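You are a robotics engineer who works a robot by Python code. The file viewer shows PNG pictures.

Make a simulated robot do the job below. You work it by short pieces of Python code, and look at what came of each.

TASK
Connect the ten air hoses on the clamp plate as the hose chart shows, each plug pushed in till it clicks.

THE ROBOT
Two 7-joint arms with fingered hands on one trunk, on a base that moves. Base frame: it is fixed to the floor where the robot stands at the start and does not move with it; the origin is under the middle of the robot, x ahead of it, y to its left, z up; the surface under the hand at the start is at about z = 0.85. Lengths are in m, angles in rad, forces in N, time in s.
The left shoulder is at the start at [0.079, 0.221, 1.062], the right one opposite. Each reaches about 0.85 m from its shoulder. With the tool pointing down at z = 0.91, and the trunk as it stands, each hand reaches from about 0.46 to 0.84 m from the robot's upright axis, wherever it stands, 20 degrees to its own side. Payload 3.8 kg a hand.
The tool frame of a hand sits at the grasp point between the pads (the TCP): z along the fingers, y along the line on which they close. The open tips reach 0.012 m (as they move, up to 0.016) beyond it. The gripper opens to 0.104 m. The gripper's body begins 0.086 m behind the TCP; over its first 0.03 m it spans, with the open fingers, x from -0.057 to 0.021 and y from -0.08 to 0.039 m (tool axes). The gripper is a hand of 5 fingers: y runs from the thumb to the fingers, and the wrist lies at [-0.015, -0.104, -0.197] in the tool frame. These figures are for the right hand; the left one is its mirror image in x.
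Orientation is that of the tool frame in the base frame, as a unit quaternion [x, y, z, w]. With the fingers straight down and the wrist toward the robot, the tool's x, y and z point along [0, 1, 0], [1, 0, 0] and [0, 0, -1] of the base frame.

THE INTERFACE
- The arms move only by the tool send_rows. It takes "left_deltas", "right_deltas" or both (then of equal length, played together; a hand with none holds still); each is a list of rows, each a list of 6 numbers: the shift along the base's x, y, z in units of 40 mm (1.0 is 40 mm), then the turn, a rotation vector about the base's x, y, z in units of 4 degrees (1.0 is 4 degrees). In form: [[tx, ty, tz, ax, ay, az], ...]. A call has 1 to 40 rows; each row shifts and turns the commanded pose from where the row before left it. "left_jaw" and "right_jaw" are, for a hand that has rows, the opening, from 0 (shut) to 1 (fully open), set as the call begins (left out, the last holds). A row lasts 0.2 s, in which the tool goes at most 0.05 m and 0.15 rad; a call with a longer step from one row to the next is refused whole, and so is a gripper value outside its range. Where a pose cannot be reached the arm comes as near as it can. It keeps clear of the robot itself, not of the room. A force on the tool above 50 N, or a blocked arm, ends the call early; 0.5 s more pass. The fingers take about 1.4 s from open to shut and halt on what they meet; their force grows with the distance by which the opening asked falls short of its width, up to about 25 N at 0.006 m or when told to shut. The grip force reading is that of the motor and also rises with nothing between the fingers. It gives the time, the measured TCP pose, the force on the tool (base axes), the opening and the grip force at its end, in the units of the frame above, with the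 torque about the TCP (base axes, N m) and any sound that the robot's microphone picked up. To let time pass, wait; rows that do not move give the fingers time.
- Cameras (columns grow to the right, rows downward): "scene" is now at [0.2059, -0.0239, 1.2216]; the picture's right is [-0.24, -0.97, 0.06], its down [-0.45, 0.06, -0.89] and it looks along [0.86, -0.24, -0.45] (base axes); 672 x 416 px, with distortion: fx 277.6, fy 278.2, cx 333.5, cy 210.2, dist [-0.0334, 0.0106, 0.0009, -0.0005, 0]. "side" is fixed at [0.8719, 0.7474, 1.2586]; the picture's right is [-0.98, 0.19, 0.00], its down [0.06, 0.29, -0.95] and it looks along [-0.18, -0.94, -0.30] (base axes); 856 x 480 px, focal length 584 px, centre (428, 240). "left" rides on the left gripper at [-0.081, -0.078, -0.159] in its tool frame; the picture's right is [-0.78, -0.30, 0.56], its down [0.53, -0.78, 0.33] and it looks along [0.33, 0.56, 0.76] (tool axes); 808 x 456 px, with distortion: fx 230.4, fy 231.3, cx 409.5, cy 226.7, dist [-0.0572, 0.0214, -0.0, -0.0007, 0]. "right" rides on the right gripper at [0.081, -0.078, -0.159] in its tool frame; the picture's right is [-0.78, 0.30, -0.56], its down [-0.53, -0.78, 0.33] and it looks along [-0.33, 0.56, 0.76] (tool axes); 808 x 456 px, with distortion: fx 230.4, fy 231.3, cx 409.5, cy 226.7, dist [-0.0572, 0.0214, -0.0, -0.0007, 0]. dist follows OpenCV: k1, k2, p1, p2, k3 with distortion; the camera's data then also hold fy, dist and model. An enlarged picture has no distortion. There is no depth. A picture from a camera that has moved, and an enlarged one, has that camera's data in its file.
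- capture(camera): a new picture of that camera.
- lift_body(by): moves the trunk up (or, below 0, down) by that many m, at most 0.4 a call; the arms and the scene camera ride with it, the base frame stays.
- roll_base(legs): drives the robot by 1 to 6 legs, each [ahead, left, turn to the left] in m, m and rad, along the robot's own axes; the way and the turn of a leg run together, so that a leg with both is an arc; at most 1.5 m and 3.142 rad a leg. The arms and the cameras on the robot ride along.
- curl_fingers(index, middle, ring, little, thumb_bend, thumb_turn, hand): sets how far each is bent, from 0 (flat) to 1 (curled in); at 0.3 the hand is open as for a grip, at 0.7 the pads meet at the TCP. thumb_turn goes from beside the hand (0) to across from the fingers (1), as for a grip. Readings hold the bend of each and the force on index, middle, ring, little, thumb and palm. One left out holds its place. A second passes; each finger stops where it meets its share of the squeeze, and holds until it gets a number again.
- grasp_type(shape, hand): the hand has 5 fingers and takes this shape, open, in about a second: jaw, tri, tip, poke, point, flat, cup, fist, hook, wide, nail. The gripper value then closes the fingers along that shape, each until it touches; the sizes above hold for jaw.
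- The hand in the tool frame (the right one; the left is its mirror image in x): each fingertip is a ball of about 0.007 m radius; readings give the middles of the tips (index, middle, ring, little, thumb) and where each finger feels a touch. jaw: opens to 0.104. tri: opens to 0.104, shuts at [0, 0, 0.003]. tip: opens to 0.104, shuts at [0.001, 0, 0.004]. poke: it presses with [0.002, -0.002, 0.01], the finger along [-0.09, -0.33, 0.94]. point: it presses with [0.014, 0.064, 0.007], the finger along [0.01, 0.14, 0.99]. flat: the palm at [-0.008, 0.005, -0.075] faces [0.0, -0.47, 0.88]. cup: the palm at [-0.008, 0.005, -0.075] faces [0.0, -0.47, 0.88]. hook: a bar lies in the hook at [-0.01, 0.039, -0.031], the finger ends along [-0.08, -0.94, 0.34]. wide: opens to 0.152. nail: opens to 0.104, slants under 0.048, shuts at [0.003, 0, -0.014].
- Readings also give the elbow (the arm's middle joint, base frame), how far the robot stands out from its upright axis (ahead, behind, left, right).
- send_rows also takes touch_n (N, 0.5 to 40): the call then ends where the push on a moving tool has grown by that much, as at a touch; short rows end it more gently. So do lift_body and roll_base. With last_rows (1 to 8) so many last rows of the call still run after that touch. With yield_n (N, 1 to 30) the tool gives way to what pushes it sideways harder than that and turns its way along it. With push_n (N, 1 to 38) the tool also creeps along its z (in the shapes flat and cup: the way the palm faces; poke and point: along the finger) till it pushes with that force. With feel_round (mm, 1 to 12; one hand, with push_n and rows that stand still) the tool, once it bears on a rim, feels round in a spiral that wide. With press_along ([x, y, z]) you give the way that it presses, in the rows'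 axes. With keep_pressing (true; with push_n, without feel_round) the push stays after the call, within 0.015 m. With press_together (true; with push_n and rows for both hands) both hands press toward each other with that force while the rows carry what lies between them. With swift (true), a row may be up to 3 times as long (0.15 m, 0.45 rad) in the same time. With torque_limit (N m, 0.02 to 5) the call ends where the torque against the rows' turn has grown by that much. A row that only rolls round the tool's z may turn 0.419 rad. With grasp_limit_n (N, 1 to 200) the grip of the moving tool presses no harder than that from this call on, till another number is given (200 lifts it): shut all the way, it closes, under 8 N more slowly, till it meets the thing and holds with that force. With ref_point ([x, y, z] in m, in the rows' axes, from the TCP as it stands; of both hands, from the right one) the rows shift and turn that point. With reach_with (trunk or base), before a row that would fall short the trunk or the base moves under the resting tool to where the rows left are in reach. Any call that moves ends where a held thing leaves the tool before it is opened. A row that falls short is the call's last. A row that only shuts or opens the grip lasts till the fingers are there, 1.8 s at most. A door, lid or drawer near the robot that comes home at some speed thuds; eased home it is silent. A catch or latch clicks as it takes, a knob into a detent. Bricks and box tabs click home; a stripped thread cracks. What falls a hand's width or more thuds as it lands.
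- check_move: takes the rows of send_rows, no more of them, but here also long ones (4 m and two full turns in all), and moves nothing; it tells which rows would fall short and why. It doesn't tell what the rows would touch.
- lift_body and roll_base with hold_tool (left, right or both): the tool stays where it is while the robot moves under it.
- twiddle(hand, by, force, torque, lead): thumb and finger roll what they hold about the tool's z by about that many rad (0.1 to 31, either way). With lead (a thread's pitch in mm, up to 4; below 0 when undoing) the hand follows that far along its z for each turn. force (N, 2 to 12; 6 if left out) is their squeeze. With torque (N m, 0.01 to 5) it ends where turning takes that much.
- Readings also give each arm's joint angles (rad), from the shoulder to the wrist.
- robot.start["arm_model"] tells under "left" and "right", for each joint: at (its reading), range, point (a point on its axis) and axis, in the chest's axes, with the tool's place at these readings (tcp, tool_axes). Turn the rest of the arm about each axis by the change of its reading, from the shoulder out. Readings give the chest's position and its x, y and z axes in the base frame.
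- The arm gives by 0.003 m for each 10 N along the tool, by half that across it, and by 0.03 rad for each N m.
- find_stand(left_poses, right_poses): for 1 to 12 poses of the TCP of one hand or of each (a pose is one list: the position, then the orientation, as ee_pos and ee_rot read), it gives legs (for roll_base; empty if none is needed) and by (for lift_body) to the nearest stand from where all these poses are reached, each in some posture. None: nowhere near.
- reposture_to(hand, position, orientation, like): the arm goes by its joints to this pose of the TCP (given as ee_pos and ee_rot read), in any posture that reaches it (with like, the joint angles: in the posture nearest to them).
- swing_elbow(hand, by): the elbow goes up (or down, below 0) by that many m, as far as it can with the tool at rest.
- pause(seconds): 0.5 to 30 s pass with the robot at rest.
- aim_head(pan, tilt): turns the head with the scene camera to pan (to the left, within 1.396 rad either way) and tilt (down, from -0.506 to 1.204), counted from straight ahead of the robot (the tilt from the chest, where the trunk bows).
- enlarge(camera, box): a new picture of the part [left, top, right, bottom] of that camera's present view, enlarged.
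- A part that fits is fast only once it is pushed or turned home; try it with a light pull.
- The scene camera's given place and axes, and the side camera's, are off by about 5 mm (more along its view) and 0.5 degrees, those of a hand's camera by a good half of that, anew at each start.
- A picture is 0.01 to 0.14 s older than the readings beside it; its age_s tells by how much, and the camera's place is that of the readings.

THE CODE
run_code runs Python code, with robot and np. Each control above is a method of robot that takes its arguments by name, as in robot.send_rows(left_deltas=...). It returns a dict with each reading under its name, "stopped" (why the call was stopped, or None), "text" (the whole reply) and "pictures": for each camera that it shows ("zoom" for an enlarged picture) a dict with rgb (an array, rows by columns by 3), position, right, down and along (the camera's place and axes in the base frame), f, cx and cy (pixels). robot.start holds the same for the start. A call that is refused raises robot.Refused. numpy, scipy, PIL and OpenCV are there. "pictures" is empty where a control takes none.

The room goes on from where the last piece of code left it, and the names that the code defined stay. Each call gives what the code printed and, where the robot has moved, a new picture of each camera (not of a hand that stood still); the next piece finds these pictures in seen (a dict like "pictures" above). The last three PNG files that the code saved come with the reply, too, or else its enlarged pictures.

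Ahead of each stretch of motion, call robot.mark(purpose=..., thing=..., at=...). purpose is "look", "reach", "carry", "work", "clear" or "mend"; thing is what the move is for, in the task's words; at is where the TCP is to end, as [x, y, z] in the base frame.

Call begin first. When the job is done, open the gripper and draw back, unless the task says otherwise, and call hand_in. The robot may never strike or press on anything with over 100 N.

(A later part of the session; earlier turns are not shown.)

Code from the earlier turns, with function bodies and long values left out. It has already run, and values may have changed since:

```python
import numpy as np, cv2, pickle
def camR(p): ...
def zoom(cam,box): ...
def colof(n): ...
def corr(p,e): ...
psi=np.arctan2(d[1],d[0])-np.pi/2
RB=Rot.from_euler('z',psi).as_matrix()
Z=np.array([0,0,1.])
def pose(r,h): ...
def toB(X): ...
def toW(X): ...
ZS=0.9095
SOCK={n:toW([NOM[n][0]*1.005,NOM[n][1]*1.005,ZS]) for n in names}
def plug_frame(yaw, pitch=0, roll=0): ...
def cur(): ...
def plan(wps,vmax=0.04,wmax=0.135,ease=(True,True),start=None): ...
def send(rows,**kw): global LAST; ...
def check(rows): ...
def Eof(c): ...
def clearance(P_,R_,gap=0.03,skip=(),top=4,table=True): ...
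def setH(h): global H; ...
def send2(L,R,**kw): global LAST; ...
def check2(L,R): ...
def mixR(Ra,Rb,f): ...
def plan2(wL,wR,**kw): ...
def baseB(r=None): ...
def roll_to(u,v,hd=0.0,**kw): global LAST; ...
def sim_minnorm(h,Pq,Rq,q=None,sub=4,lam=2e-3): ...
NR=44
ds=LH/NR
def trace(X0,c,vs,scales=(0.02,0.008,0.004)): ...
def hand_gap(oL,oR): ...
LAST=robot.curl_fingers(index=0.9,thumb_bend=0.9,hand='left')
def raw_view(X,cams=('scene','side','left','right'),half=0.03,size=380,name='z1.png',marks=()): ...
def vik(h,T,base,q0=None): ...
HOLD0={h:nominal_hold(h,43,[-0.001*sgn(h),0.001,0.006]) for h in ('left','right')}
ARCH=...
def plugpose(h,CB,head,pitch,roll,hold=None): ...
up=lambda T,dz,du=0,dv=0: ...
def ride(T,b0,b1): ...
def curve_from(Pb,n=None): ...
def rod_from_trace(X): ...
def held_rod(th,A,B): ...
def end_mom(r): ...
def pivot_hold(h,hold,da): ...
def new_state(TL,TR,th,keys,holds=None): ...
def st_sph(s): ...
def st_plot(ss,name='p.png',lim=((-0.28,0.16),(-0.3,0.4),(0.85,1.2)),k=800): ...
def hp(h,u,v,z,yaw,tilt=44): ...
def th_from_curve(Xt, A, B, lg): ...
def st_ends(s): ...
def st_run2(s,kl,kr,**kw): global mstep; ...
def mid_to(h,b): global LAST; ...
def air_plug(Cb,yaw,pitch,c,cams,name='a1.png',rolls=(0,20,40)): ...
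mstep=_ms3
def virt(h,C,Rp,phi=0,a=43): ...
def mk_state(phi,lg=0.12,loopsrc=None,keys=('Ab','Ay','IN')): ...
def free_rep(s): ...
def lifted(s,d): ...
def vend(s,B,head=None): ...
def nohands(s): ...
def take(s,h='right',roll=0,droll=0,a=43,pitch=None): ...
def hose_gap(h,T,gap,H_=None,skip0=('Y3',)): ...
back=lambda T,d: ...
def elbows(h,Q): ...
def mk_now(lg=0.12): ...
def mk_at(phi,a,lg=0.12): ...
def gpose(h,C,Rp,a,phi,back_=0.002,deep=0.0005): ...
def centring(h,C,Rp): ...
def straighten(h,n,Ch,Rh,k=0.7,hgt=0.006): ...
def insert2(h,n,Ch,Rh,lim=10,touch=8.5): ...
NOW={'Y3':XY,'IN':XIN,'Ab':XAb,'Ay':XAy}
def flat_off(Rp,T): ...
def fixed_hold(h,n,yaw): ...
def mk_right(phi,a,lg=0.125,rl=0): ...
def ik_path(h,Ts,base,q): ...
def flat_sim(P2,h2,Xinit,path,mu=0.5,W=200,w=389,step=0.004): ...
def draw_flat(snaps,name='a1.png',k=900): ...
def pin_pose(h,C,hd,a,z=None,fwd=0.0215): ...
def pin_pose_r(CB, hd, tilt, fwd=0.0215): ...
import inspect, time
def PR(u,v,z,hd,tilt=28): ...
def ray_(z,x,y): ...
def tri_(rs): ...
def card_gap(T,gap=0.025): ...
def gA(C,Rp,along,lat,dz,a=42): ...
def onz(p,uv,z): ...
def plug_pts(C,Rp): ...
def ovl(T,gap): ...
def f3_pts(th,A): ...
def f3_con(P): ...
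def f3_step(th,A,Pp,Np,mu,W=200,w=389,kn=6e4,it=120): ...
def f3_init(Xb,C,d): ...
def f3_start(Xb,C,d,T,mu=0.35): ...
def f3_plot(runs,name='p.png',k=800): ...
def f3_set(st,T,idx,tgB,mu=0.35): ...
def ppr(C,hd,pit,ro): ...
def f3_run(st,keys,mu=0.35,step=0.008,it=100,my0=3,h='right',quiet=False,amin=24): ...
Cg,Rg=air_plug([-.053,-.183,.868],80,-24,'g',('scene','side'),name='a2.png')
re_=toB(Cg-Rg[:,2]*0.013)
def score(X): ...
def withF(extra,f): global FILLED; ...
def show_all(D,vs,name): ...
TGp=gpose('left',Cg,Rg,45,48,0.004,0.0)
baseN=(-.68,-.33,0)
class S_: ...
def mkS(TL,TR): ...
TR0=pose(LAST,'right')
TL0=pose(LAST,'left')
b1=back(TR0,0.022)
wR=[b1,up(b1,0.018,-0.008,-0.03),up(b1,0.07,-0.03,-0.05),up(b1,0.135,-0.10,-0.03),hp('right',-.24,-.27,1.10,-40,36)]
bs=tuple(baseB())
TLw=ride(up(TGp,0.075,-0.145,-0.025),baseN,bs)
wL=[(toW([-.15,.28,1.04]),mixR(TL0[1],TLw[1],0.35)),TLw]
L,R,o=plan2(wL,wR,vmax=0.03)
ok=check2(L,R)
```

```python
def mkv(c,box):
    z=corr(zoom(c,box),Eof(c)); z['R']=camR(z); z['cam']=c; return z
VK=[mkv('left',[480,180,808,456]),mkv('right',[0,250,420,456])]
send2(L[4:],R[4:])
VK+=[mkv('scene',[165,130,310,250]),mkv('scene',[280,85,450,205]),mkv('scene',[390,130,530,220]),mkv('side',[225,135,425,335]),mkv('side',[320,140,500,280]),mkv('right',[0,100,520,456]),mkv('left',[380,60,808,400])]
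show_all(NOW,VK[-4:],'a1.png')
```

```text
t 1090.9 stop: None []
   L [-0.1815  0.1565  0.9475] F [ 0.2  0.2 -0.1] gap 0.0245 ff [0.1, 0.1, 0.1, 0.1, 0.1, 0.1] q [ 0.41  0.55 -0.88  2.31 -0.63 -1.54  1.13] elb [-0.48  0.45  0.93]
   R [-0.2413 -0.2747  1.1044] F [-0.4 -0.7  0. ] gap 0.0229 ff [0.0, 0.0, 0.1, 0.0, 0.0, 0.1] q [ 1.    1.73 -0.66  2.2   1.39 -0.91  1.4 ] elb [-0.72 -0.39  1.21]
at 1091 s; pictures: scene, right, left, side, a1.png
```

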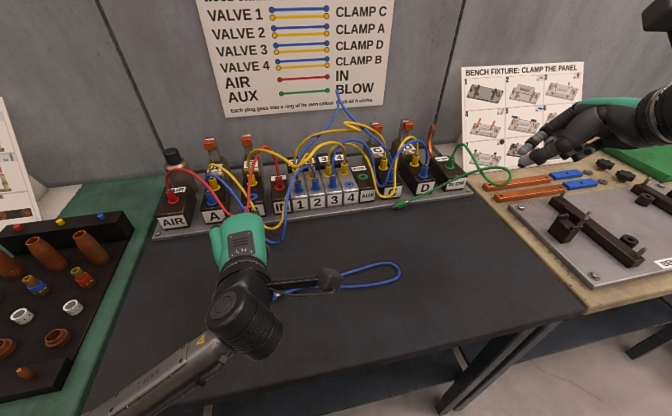

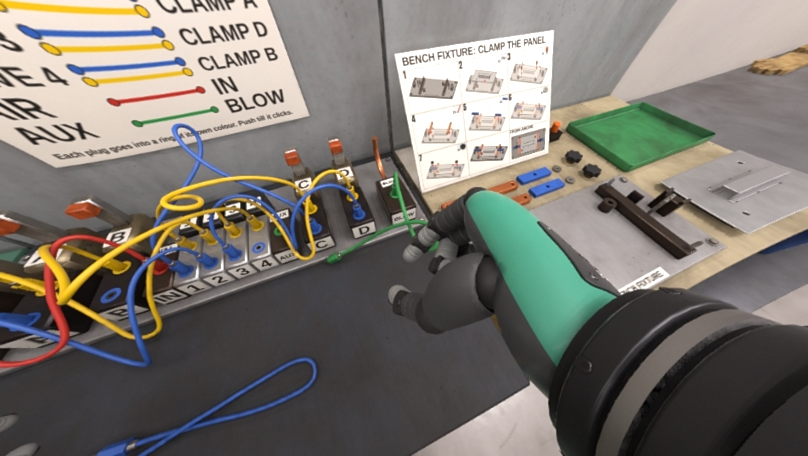

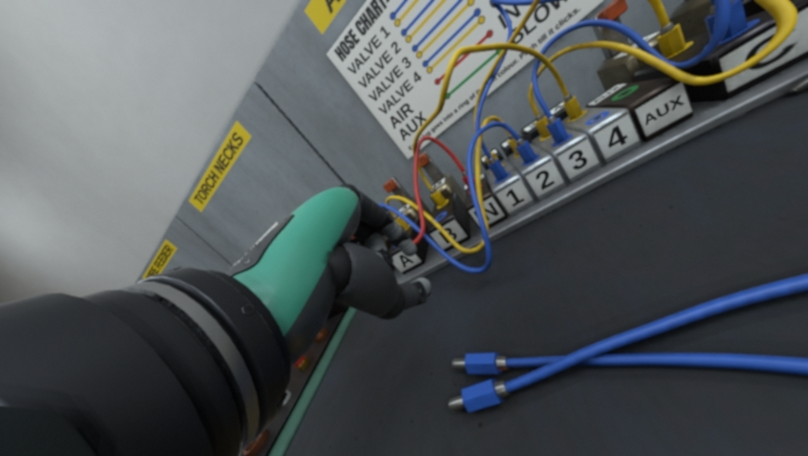

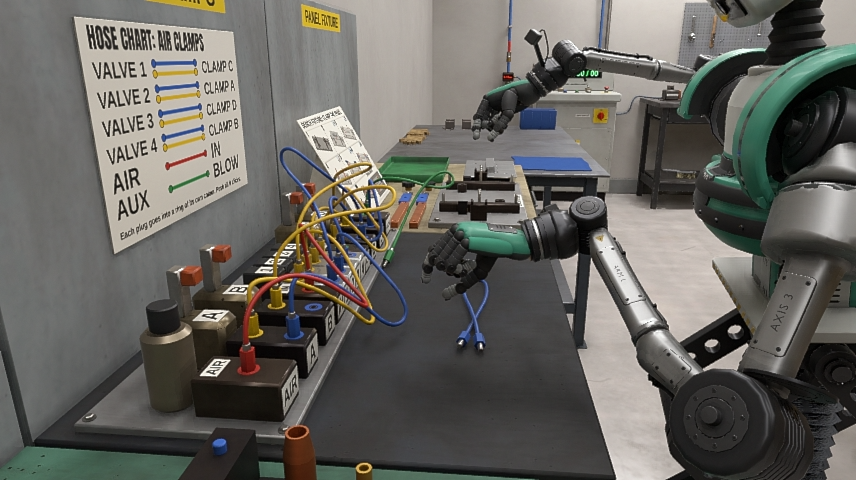

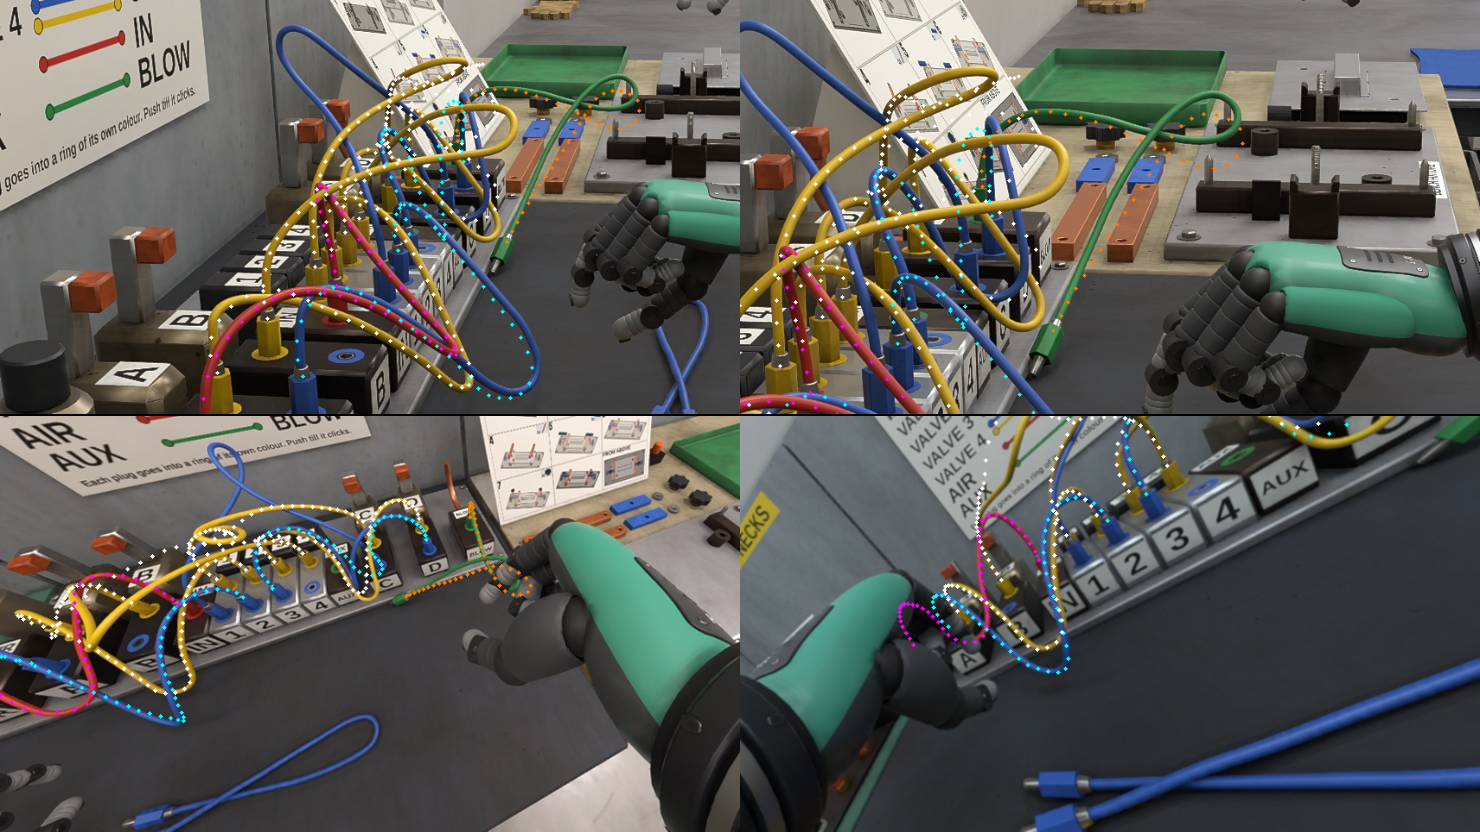

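```python
t0=time.time()
sv=[VK[2],VK[3],VK[5],VK[6],VK[7],VK[8],VK[0]]
X=curve_from([(.055,.172,.937),(.05,.168,.98),(.02,.15,1.018),(-.03,.125,1.035),(-.08,.105,1.035),(-.125,.08,1.05),(-.11,.05,1.065),(-.06,.03,1.055),(-.005,-.005,1.04),(.045,-.052,.99),(.055,-.063,.937)],NR+1)
NOW['Y3']=trace(X,'y',[VK[2],VK[3],VK[5],VK[7],VK[8],VK[0]],scales=(0.012,0.006,0.003))
X=curve_from([(0,-.021,.938),(.012,-.028,.985),(.025,-.06,1.012),(.015,-.10,1.0),(-.005,-.12,.965),(-.025,-.125,.93),(-.042,-.15,.925),(-.038,-.168,.96),(-.025,-.19,.995),(-.01,-.225,1.008),(0,-.255,.983),(0,-.262,.938)],NR+1)
NOW['3b']=trace(X,'b',[VK[3],VK[6],VK[7],VK[8],VK[1]],scales=(0.012,0.006,0.003))
X=curve_from([(.055,-.021,.938),(.052,-.026,.983),(.038,-.058,1.004),(.02,-.093,.985),(-.005,-.113,.95),(-.035,-.12,.915),(-.058,-.145,.912),(-.045,-.167,.945),(-.005,-.185,.982),(.035,-.22,1.003),(.053,-.254,.981),(.055,-.262,.938)],NR+1)
NOW['3y']=trace(X,'y',[VK[3],VK[6],VK[7],VK[8],VK[1]],scales=(0.012,0.006,0.003))
X=curve_from([(.025,-.352,.937),(.018,-.351,.972),(-.007,-.346,.995),(-.04,-.338,1.0),(-.08,-.33,.995),(-.125,-.325,.985),(-.16,-.335,.985),(-.172,-.35,1.005),(-.15,-.345,1.018),(-.112,-.30,.985),(-.08,-.25,.93),re_],NR+1)
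NOW['G']=trace(X,'g',[VK[4],VK[6],VK[7],VK[1]],scales=(0.012,0.006,0.003))
NOW['Ab']=trace(NOW['Ab'],'b',[VK[2],VK[5],VK[7],VK[8],VK[0]],scales=(0.005,0.003))
show_all(NOW,[VK[3],VK[4],VK[5],VK[6],VK[7],VK[8]],'a1.png'); print(time.time()-t0)
for k in ('3b','3y','Y3','G'): print(k,toB(NOW[k][::4]).round(3).tolist())
```

```text
length 0.569
length 0.475
length 0.517
length 0.522
22.804490566253662
3b [[-0.0, -0.021, 0.938], [0.011, -0.026, 0.979], [0.029, -0.05, 1.011], [0.029, -0.097, 1.008], [0.012, -0.122, 0.97], [-0.008, -0.127, 0.93], [-0.042, -0.136, 0.927], [-0.037, -0.144, 0.97], [-0.017, -0.17, 1.002], [-0.012, -0.215, 1.019], [-0.002, -0.251, 0.987], [0.0, -0.262, 0.938]]
3y [[0.055, -0.021, 0.938], [0.054, -0.033, 0.982], [0.046, -0.073, 0.995], [0.026, -0.108, 0.97], [-0.006, -0.121, 0.937], [-0.035, -0.125, 0.903], [-0.055, -0.151, 0.912], [-0.028, -0.169, 0.945], [0.003, -0.182, 0.979], [0.033, -0.214, 1.002], [0.053, -0.249, 0.984], [0.055, -0.262, 0.938]]
Y3 [[0.055, 0.172, 0.937], [0.05, 0.164, 0.987], [0.02, 0.145, 1.019], [-0.016, 0.117, 1.032], [-0.055, 0.089, 1.035], [-0.099, 0.068, 1.04], [-0.093, 0.034, 1.062], [-0.049, 0.015, 1.052], [-0.015, -0.012, 1.038], [0.012, -0.044, 1.015], [0.042, -0.06, 0.982], [0.055, -0.063, 0.937]]
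G [[0.025, -0.352, 0.937], [0.012, -0.351, 0.981], [-0.028, -0.339, 0.999], [-0.074, -0.331, 0.996], [-0.12, -0.323, 0.988], [-0.165, -0.335, 0.987], [-0.152, -0.342, 1.015], [-0.117, -0.318, 0.996], [-0.094, -0.292, 0.965], [-0.076, -0.268, 0.93], [-0.065, -0.234, 0.901], [-0.054, -0.197, 0.874]]
at 1091 s; pictures: a1.png
```

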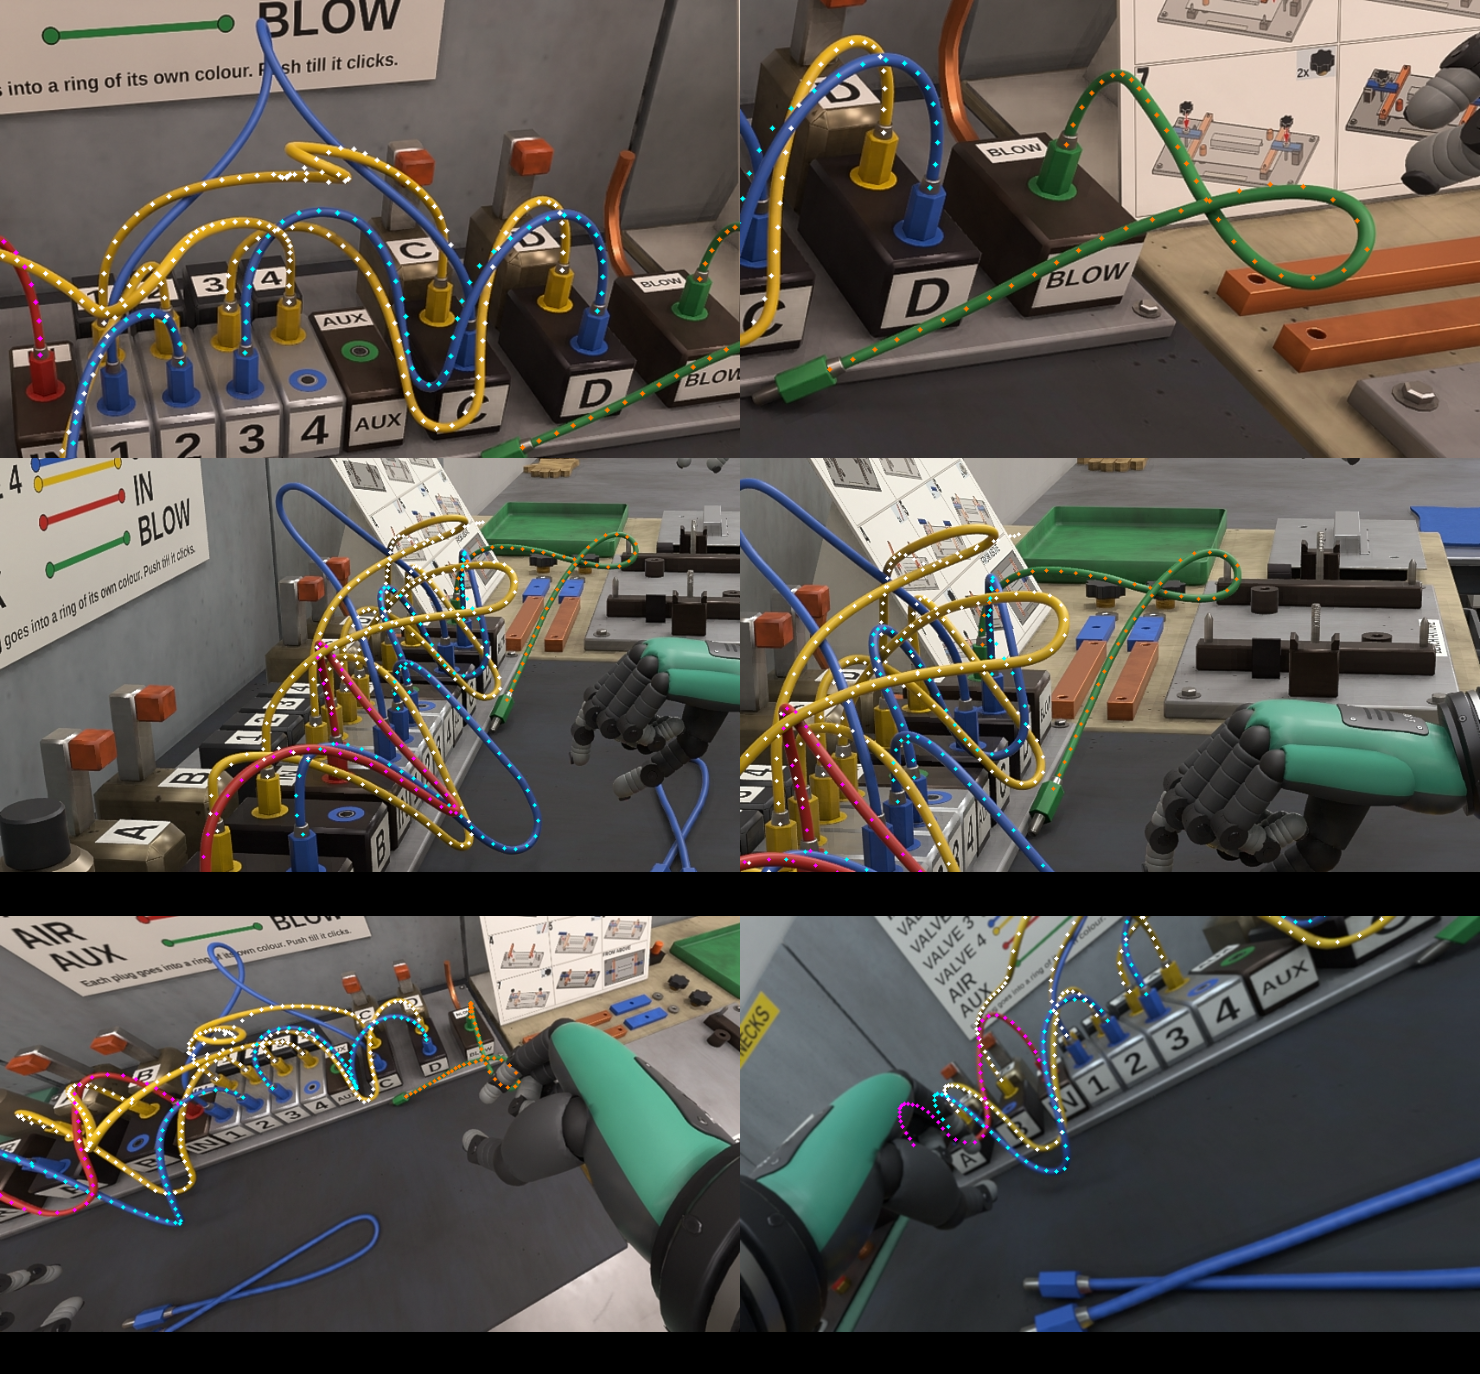

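```python
bs=tuple(baseB()); TLc=pose(LAST,'left'); TRc=pose(LAST,'right')
for k in np.linspace(0,1,6):
    b_=tuple(np.array(bs)*(1-k)+np.array(baseN)*k); Tl=ride(TLc,bs,b_); Tr=ride(TRc,bs,b_); setH('right')
    print(toB(Tl[0]).round(3),min(hose_gap('left',Tl,0.022).values()),toB(Tr[0]).round(3),min(hose_gap('right',Tr,0.022).values()),clearance(*Tr,top=1))
robot.mark(purpose='reach',thing='green hose plug for AUX',at=TGp[0].tolist())
roll_to(*baseN)
print(toB(pose(LAST,'left')[0]).round(3))
```

```text
[-0.182  0.156  0.948] (75, 'Lidx') [-0.241 -0.275  1.104] (115, 'Ridx') [(0.2452, 'table', 'idxT')]
[-0.184  0.082  0.948] (61, 'Lidx') [-0.231 -0.351  1.104] (94, 'Ridx') [(0.211, 'fixblock', 'lit2')]
[-0.187  0.008  0.948] (91, 'Lmid') [-0.221 -0.426  1.104] (123, 'Ridx') [(0.1836, 'fixpin', 'lit2')]
[-0.191 -0.067  0.948] (134, 'Llit') [-0.211 -0.502  1.104] (170, 'Rth') [(0.1697, 'fixpin', 'idxT')]
[-0.195 -0.141  0.948] (122, 'Lidx') [-0.202 -0.577  1.104] (232, 'Rth') [(0.1699, 'fixpin', 'thT')]
[-0.2   -0.216  0.948] (103, 'Lidx') [-0.193 -0.651  1.104] (301, 'Rth') [(0.1799, 'fixbar', 'thT')]
base [-0.6832 -0.3263 -0.7726] None 1094.4 []
[-0.202 -0.219  0.948]
at 1094 s; pictures: scene, right, left, side
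```

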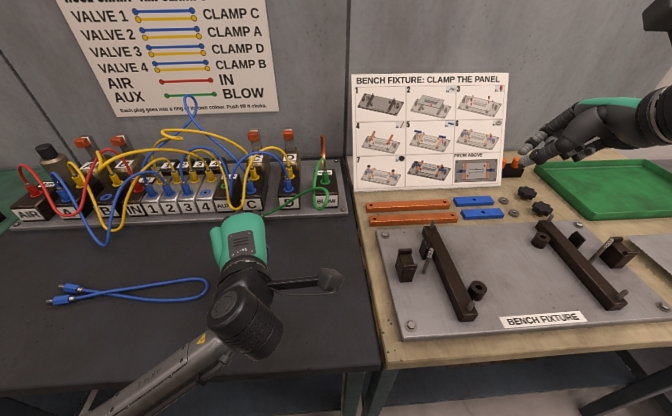

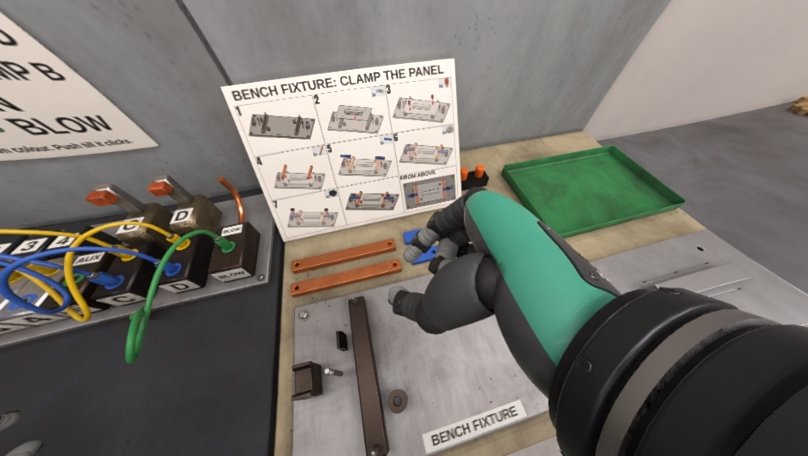

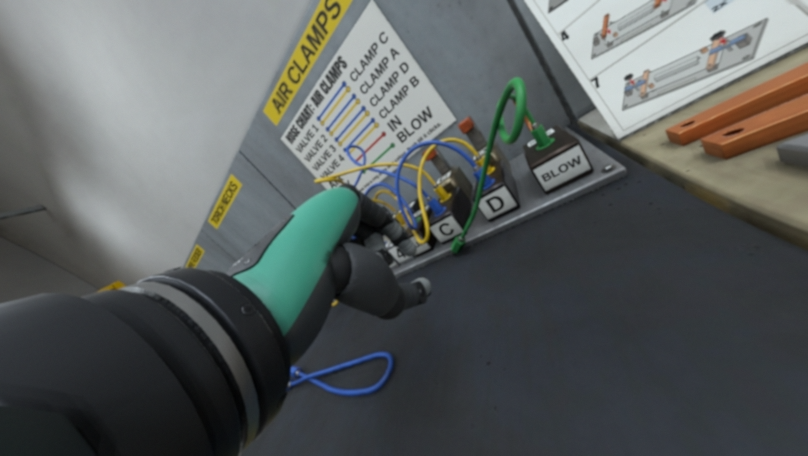

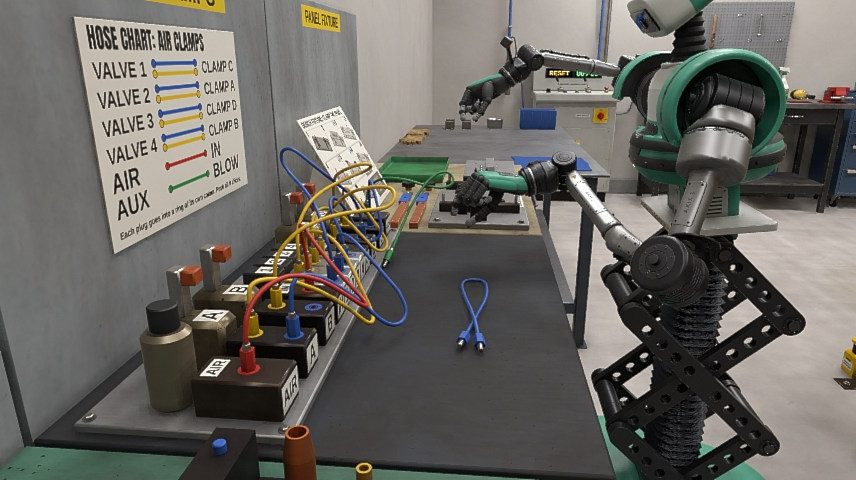

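```python
Cg,Rg=air_plug(toB(Cg),72.5,-33.9,'g',('side','left'),name='a2.png',rolls=(37,))
_colof=colof
def colof(k): return 'g' if k=='G' else 'y' if k=='Y3' else _colof(k)
XGr=NOW['G'][::-1].copy()
def mk_left(Cp,Rp,X,fixn,fixyaw,phi,a,lg,rr,others,back_=0.004):
    T=gpose('left',Cp,Rp,a,phi,back_,0.0); hl=(T[1].T@(Cp-T[0]),pivot_hold('left',HOLD0['left'],a-43)[1])
    s=new_state(T,pose(LAST,'right'),None,[],{'left':hl,'right':HOLD0['right']}); s.fix['right']=fixed_hold('right',fixn,fixyaw); s.on['right']=False
    for k in others: s.rods[k]=rod_from_trace(NOW[k])
    s.roll=(0,0); th,tw=th_from_curve(X,*st_ends(s),lg); s.roll=(-tw[0],-tw[1]+rr); A2,B2=st_ends(s); th,tw2=th_from_curve(X,A2,B2,lg)
    s.rods['new']=held_rod(th,A2,B2); s.rods['new']['w']=ds/lg**3
    for i in range(40): con,m=mstep(s.rods,st_sph(s),its=3,maxd=0.003)
    Y=s.rods['new']['X']; print(lg,rr,tw.round(),tw2.round(),'rms %.3f'%np.sqrt(((Y-X)**2).sum(1).mean()),toB(Y[22]).round(3),toB(X[22]).round(3),(end_mom(s.rods['new'])[0]@T[1]).round()); return s
for lg in (0.137,0.15):
    for rr in (-60,0,60,120): s=mk_left(Cg,Rg,XGr,'BLOW',-46,48,45,lg,rr,[])
```

```text
[-0.0509 -0.1852  0.8677] yaw 72.3 pitch -34.2 roll 41.4 [62, 44] [ 0.2  0.3 -0.1 -0.3] 0.48
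0.137 -60 [-173.    5.] [ -0. -60.] rms 0.019 [-0.19  -0.35   0.996] [-0.172 -0.346  1.005] [-2. -2. -1.]
0.137 0 [-173.    5.] [-0. -0.] rms 0.027 [-0.183 -0.366  0.963] [-0.172 -0.346  1.005] [-1.  0.  1.]
0.137 60 [-173.    5.] [-0. 60.] rms 0.034 [-0.178 -0.374  0.946] [-0.172 -0.346  1.005] [-1. -0.  1.]
0.137 120 [-173.    5.] [ -0. 120.] rms 0.043 [-0.17  -0.381  0.926] [-0.172 -0.346  1.005] [-1. -1.  1.]
0.15 -60 [-173.    5.] [ -0. -60.] rms 0.026 [-0.175 -0.315  1.044] [-0.172 -0.346  1.005] [ 0. -3. -3.]
0.15 0 [-173.    5.] [-0. -0.] rms 0.009 [-0.182 -0.344  1.001] [-0.172 -0.346  1.005] [ 1. -1.  0.]
0.15 60 [-173.    5.] [-0. 60.] rms 0.015 [-0.181 -0.356  0.983] [-0.172 -0.346  1.005] [ 1. -2. -0.]
0.15 120 [-173.    5.] [ -0. 120.] rms 0.024 [-0.177 -0.367  0.962] [-0.172 -0.346  1.005] [ 1. -2. -0.]
at 1094 s; pictures: a2.png
```

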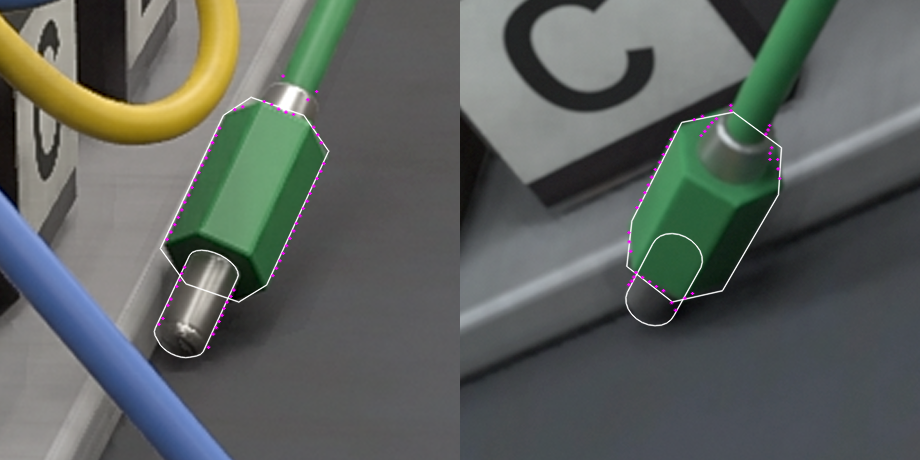

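```python
NOW['1b']=ARCH['1b']
sG=mk_left(Cg,Rg,XGr,'BLOW',-46,48,45,0.15,0,['3b','3y','Y3'])
HLg=sG.hold['left']
def ppl(C,hd,pit,ro,hl=None): return plugpose('left',C,hd,pit,ro,hl or HLg)
def route(yaw,tl=30,vv=-.082):
    return [ppl([-.066,-.19,.888],72,36,50),ppl([-.095,-.16,.935],78,50,66),hp('left',-.08,-.095,.962,yaw+5,38),hp('left',-.01,vv,ZS+.047,yaw,tl+3),hp('left',.025,-.106,ZS+.04,yaw,tl)]
_colof2=colof
def colof(k): return 'w' if k in('new',) else 'g' if k=='G' else 'y' if k=='Y3' else _colof(k)
out={}
for yaw in (-75,-95):
    t0=time.time(); print(yaw); s1=st_run2(sG,route(yaw),[],my0=1.5); out[yaw]=s1; T=s1.T['left']; pin=(T[1]@s1.hold['left'][1][:,2])@RB; print('   pin',pin.round(2),'U',toB(s1.rods['new']['X'][22]).round(3),time.time()-t0)
st_plot([({'left':x[0]['left']},x[1]) for x in out[-95].snap[1:4]]+[({'left':out[y].T['left']},{k:r['X'] for k,r in out[y].rods.items()}) for y in out],lim=((-0.28,0.1),(-0.42,0.1),(0.85,1.15)),k=900)
```

```text
0.15 0 [-173.    5.] [-0. -0.] rms 0.009 [-0.182 -0.344  1.001] [-0.172 -0.346  1.005] [ 1. -1.  0.]
-75
   L my [-1, 2, 3, 2, 2, 3, 4, 4, 1, -3, 1] end m [2, 1, 11] a 89
   n 99 max {'3b-new': (143, 98), '3y-new': (129, 95), '3b-3y': (46, 98), '3y-Lth': (197, 99), '3y-LPLUG': (49, 100)}
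   end {'3b-new': 128, '3b-3y': 15, '3y-Lth': 195, '3y-LPLUG': 37} shift {'3b': 0.05, '3y': 0.03, 'Y3': 0.0}
   pin [-0.83  0.22 -0.51] U [ 0.171 -0.25   1.103] 5.21496319770813
-95
   L my [-1, 2, 3, 2, 2, 2, 3, 3, 2, -4, -2] end m [-3, -2, 12] a 67
   n 108 max {'3b-new': (95, 107), '3b-3y': (87, 108), '3y-new': (47, 102), '3y-Lth': (243, 110)}
   end {'3b-3y': 73, '3b-new': 84, '3y-Lth': 234} shift {'3b': 0.05, '3y': 0.03, 'Y3': 0.0}
   pin [-0.6  -0.05 -0.8 ] U [ 0.09  -0.238  1.152] 5.9160075187683105
at 1094 s; pictures: p.png
```

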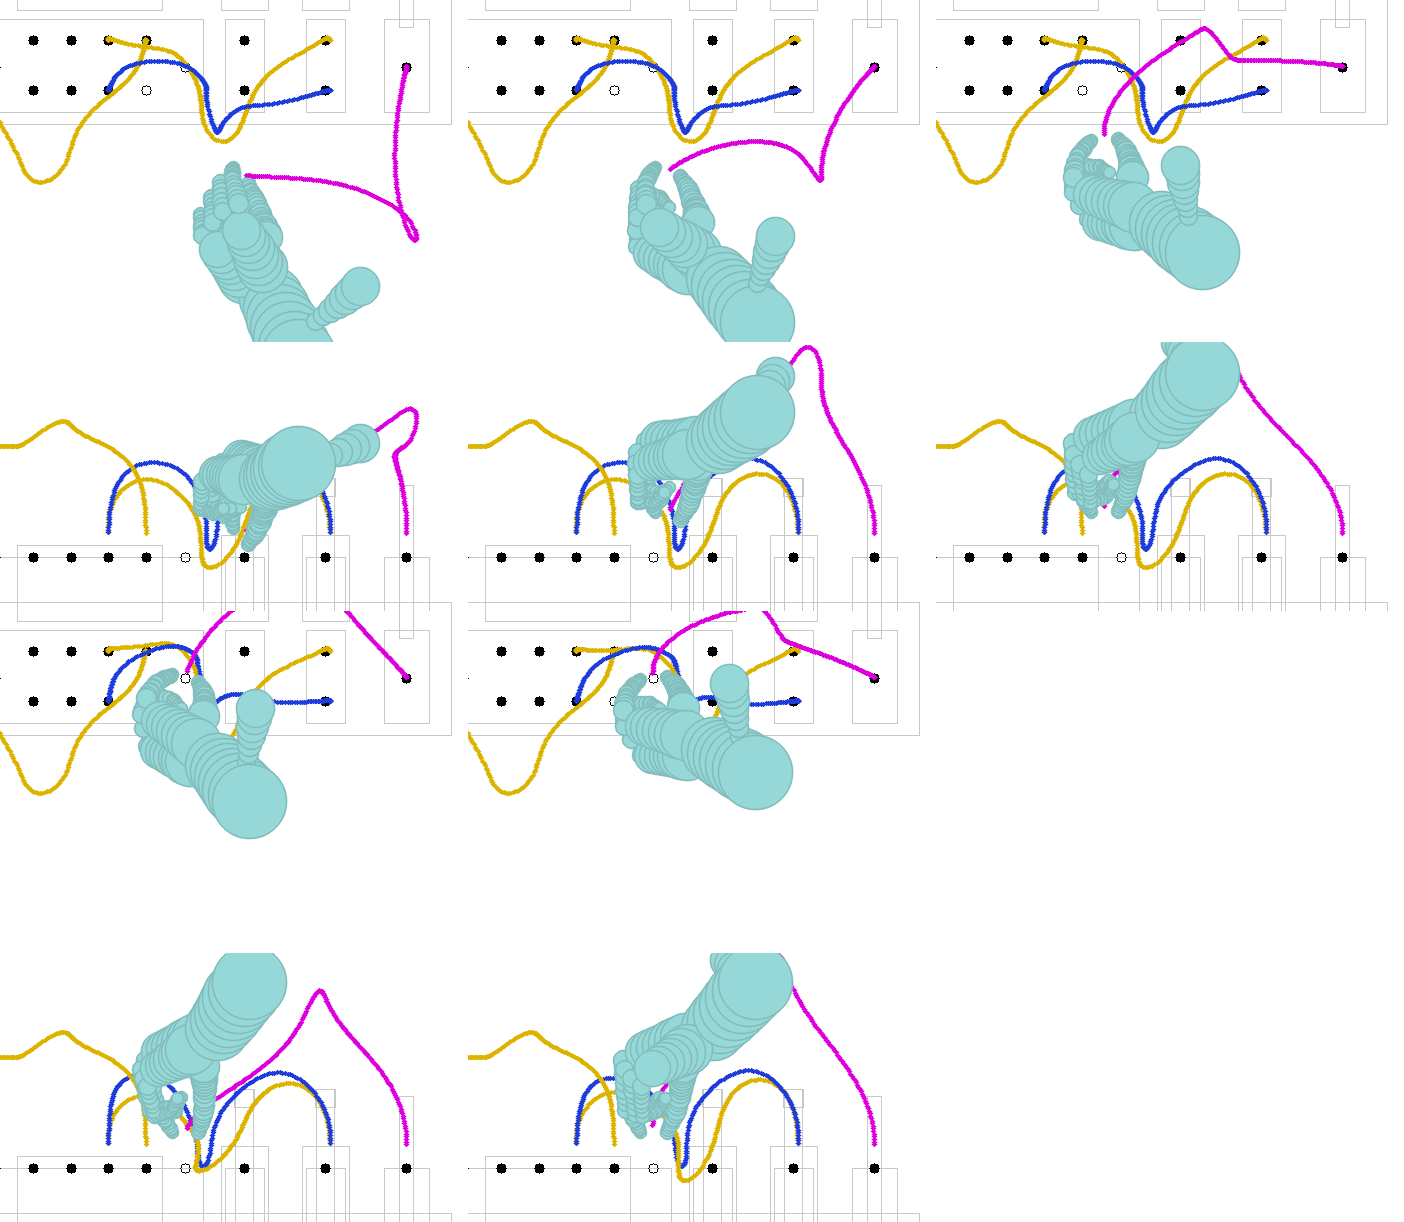

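```python
sG=mk_left(Cg,Rg,XGr,'BLOW',-46,48,40,0.15,0,['3b','3y','Y3','1y','1b']); HLg=sG.hold['left']
def rep(s1):
    T=s1.T['left']; pin=(T[1]@s1.hold['left'][1][:,2])@RB; print('   pin',pin.round(2),'U',toB(s1.rods['new']['X'][22]).round(3))
out={}
for yaw,my0,tl in ((-90,9,40),(-90,5,40),(-110,5,36),(-110,1.5,36),(-70,5,40)):
    print(yaw,my0); s1=st_run2(sG,route(yaw,tl),[],my0=my0); out[(yaw,my0)]=s1; rep(s1)
st_plot([({'left':out[y].T['left']},{k:r['X'] for k,r in out[y].rods.items()}) for y in out],lim=((-0.22,0.18),(-0.42,0.1),(0.85,1.2)),k=900)
```

```text
0.15 0 [-173.    5.] [-0. -0.] rms 0.009 [-0.182 -0.344  1.001] [-0.172 -0.346  1.005] [ 1. -1.  0.]
-90 9
   L my [-1, 2, 4, 4, 5, 5, 4, 2, 0, -2, -5] end m [-7, -5, 8] a 40
   n 105 max {'3y-Lth': (206, 109), '3b-Lth': (55, 106), '1b-new': (51, 104), 'new-Lcam': (41, 104)}
   end {'3b-3y': 24, '1y-1y': 36, '1b-new': 47, '3y-Lth': 166, '3b-Lth': 47, 'new-Lcam': 36} shift {'3b': 0.03, '3y': 0.03, 'Y3': 0.0, '1y': 0.0, '1b': 0.02}
   pin [ 0.  0. -1.] U [-0.082 -0.239  1.127]
-90 5
   L my [-1, 2, 4, 4, 5, 5, 4, 2, 0, -2, -5] end m [-7, -5, 8] a 40
   n 105 max {'3y-Lth': (206, 109), '3b-Lth': (55, 106), '1b-new': (51, 104), 'new-Lcam': (41, 104)}
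   end {'3b-3y': 24, '1y-1y': 36, '1b-new': 47, '3y-Lth': 166, '3b-Lth': 47, 'new-Lcam': 36} shift {'3b': 0.03, '3y': 0.03, 'Y3': 0.0, '1y': 0.0, '1b': 0.02}
   pin [ 0.  0. -1.] U [-0.082 -0.239  1.127]
-110 5
   L my [-1, 2, 4, 4, 3, 3, 1, -2, -3, -4, -3] end m [-6, -2, 8] a 40
   n 116 max {'new-Lcam': (138, 112), '3y-Lth': (253, 115), '3b-Lth': (60, 113), '1b-new': (76, 113), '1b-Lth': (117, 115)}
   end {'3b-3y': 35, '1b-new': 72, '1y-1y': 36, '3y-Lth': 223, '1b-Lth': 90, '3b-Lth': 57, 'new-Lcam': 41} shift {'3b': 0.04, '3y': 0.03, 'Y3': 0.0, '1y': 0.0, '1b': 0.04}
   pin [-0.06 -0.02 -1.  ] U [ 0.022 -0.243  1.165]
-110 1.5
   L my [-1, 2, 3, 2, 2, 2, 1, -1, -4, -3, 0] end m [-9, 0, 9] a 31
   n 116 max {'new-Lcam': (158, 114), '3y-Lth': (225, 117), '3b-Lth': (64, 120), '3b-3y': (45, 120), '1b-Lth': (185, 115)}
   end {'1y-1y': 35, '3b-3y': 30, 'new-Lcam': 103, '3y-Lth': 189, '1b-Lth': 182, '3b-Lth': 53} shift {'3b': 0.04, '3y': 0.03, 'Y3': 0.0, '1y': 0.0, '1b': 0.03}
   pin [ 0.09  0.03 -1.  ] U [ 0.008 -0.246  1.165]
-70 5
   L my [-1, 2, 3, 4, 5, 6, 7, 6, 5, -1, -6] end m [-5, -6, 9] a 55
   n 98 max {'1b-new': (155, 98), '3b-new': (53, 97), '3b-3y': (64, 100), '3y-Lth': (209, 103)}
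   end {'1b-new': 124, '1y-1y': 34, '3b-new': 30, '3b-3y': 55, '3y-Lth': 197} shift {'3b': 0.03, '3y': 0.02, 'Y3': 0.0, '1y': 0.0, '1b': 0.05}
   pin [-0.24  0.09 -0.97] U [-0.049 -0.237  1.146]
at 1094 s; pictures: p.png
```

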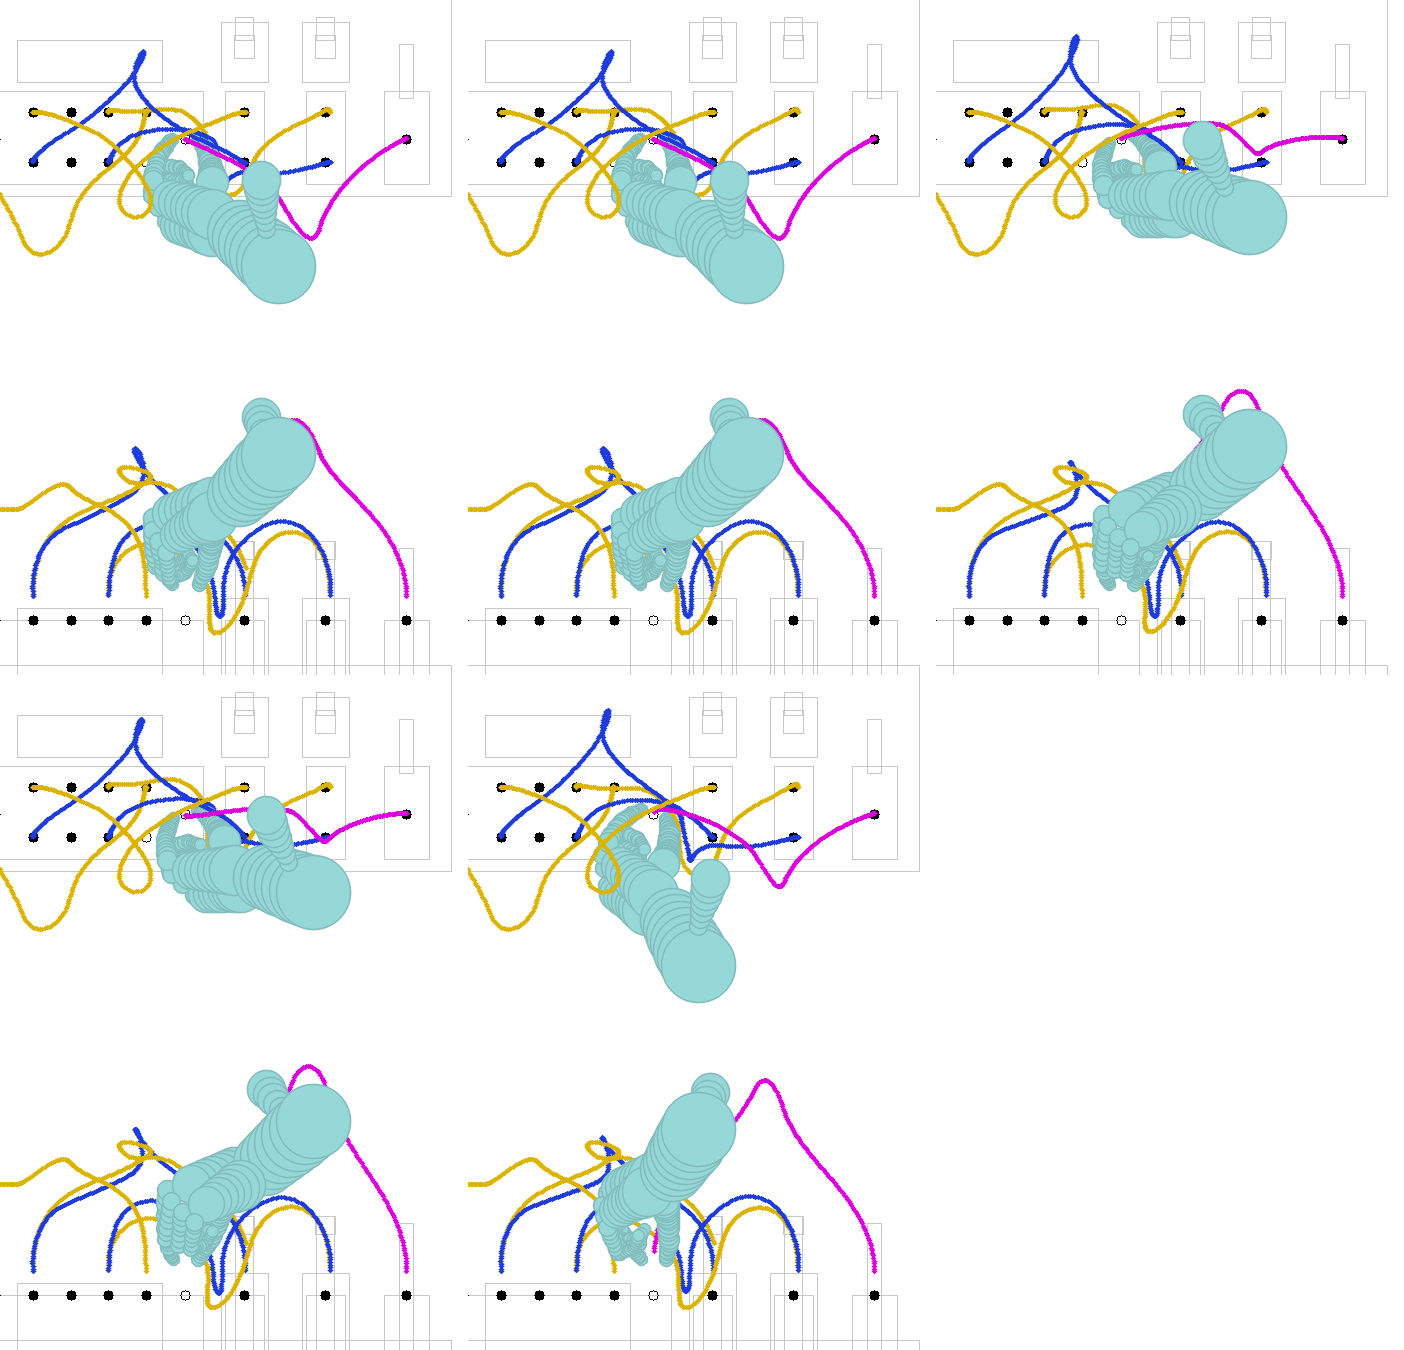

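```python
setH('left')
Cg=toW([-.0508,-.186,.8672]); Rg=plug_frame(psi+np.radians(72.4),np.radians(-34),np.radians(39))
TGp=gpose('left',Cg,Rg,40,48,0.0035,0.0005); print('flat',flat_off(Rg,TGp),clearance(*TGp,gap=0.021,top=3))
d=Rg[:,2]; nG=TGp[1][:,2]-d*(TGp[1][:,2]@d); nG/=np.linalg.norm(nG); print((nG@RB).round(2),(TGp[1][:,1]@RB).round(2))
pre=(TGp[0]-nG*0.022+TGp[1][:,1]*0.0015,TGp[1])
rows,Pq,Rq=plan([(pre[0]-nG*0.035-Z*0.006,pre[1]),pre],vmax=0.025); check(rows)
for P_,R_ in list(zip(Pq,Rq))+[TGp]: print(toB(P_).round(3),hose_gap('left',(P_,R_),0.021,{'G':NOW['G'][:-2],'3y':NOW['3y']}),clearance(P_,R_,0.021,top=1))
```

```text
flat 3 [(0.0013, 'table', 'thT'), (0.0052, 'C', 'idxT'), (0.0101, 'table', 'th1')]
[ 0.6  -0.58 -0.55] [0.76 0.19 0.62]
9 rows: every row is in reach
left fingertips at the last pose, as now bent (base frame): [[0.746, -0.368, 0.894], [0.696, -0.362, 0.92], [0.689, -0.346, 0.925], [0.684, -0.335, 0.93], [0.716, -0.367, 0.871]]
[-0.193 -0.212  0.945] {'G': (104, 'Lidx'), '3y': (131, 'Lidx')} [(0.0742, 'table', 'thT')]
[-0.179 -0.201  0.939] {'G': (101, 'Lidx'), '3y': (112, 'Lidx')} [(0.0684, 'table', 'thT')]
[-0.16  -0.188  0.931] {'G': (91, 'Lidx'), '3y': (89, 'Lidx')} [(0.0609, 'table', 'thT')]
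[-0.141 -0.176  0.923] {'G': (79, 'Lidx'), '3y': (65, 'Lidx')} [(0.053, 'table', 'thT')]
[-0.12  -0.166  0.915] {'G': (68, 'Lidx'), '3y': (42, 'Lidx')} [(0.0444, 'table', 'thT')]
[-0.1   -0.158  0.905] {'G': (58, 'Lcam'), '3y': (19, 'Lidx')} [(0.0349, 'table', 'thT')]
[-0.079 -0.158  0.894] {'G': (42, 'Lcam'), '3y': (0, 'Lidx')} [(0.0235, 'table', 'thT')]
[-0.068 -0.169  0.887] {'G': (31, 'Lcam'), '3y': (4, 'Lidx')} [(0.0169, 'table', 'thT')]
[-0.065 -0.177  0.885] {'G': (26, 'Lcam'), '3y': (4, 'Lmid')} [(0.0144, 'table', 'thT')]
[-0.053 -0.19   0.872] {'G': (19, 'Lth'), '3y': (5, 'Lring')} [(0.0013, 'table', 'thT')]
at 1094 s; pictures: scene, side
```

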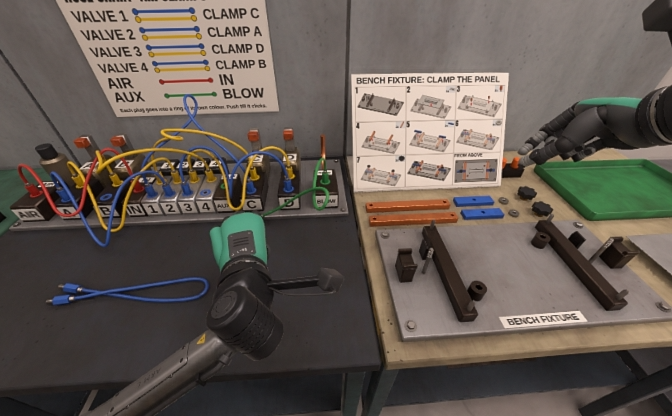

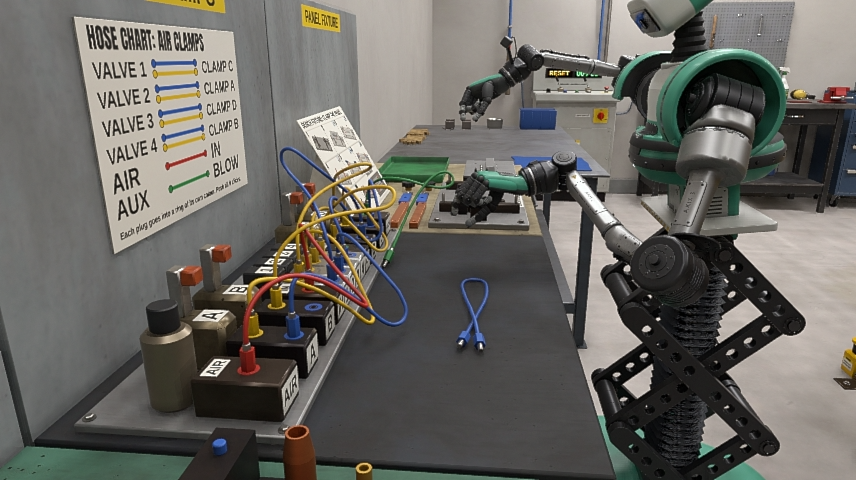

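```python
rows,Pq,Rq=plan([up(pre,0.006,-0.035,-0.004),pre],vmax=0.025)
print([hose_gap('left',(P_,R_),0.021,{'3y':NOW['3y']})['3y'][0] for P_,R_ in zip(Pq,Rq)])
send(rows+[[0]*6],jaw=0.205,grasp_limit_n=200); err=cur()[0]-pre[0]; print((err@RB).round(4))
Cg2,Rg2=air_plug(toB(Cg),72.4,-34,'g',('side','left','right'),name='a2.png',rolls=(39,)); centring('left',Cg2,Rg2); centring('left',Cg,Rg)
raw_view(Cg,half=0.04,size=460,cams=('scene','side','left','right'))
```

```text
[132, 116, 95, 75, 56, 38, 22, 11, 4]
t 1096.6 stop: None | tcpB [-0.0665 -0.1752  0.8836] F [ 0.3 -0.1 -0.8] gap 0.0233 ff [0.0, 0.1, 0.1, 0.0, 0.0, 0.0] q [ 0.58  0.47 -0.81  1.77 -0.56 -1.22  1.22] []
[-0.0011  0.0013 -0.0012]
   [-0.0515 -0.1859  0.8668] yaw 72.4 pitch -34.2 roll 35.2 [59, 36, 10] [-0.6 -0.2  0.8 -0.3 -0.2  0.5] 0.69
  plug centre from the tips (mm): outward 22.2 along pin 2.3 across -0.5
  plug centre from the tips (mm): outward 22.4 along pin 2.2 across 0.2
at 1097 s; pictures: scene, left, side, a2.png, z1.png
```

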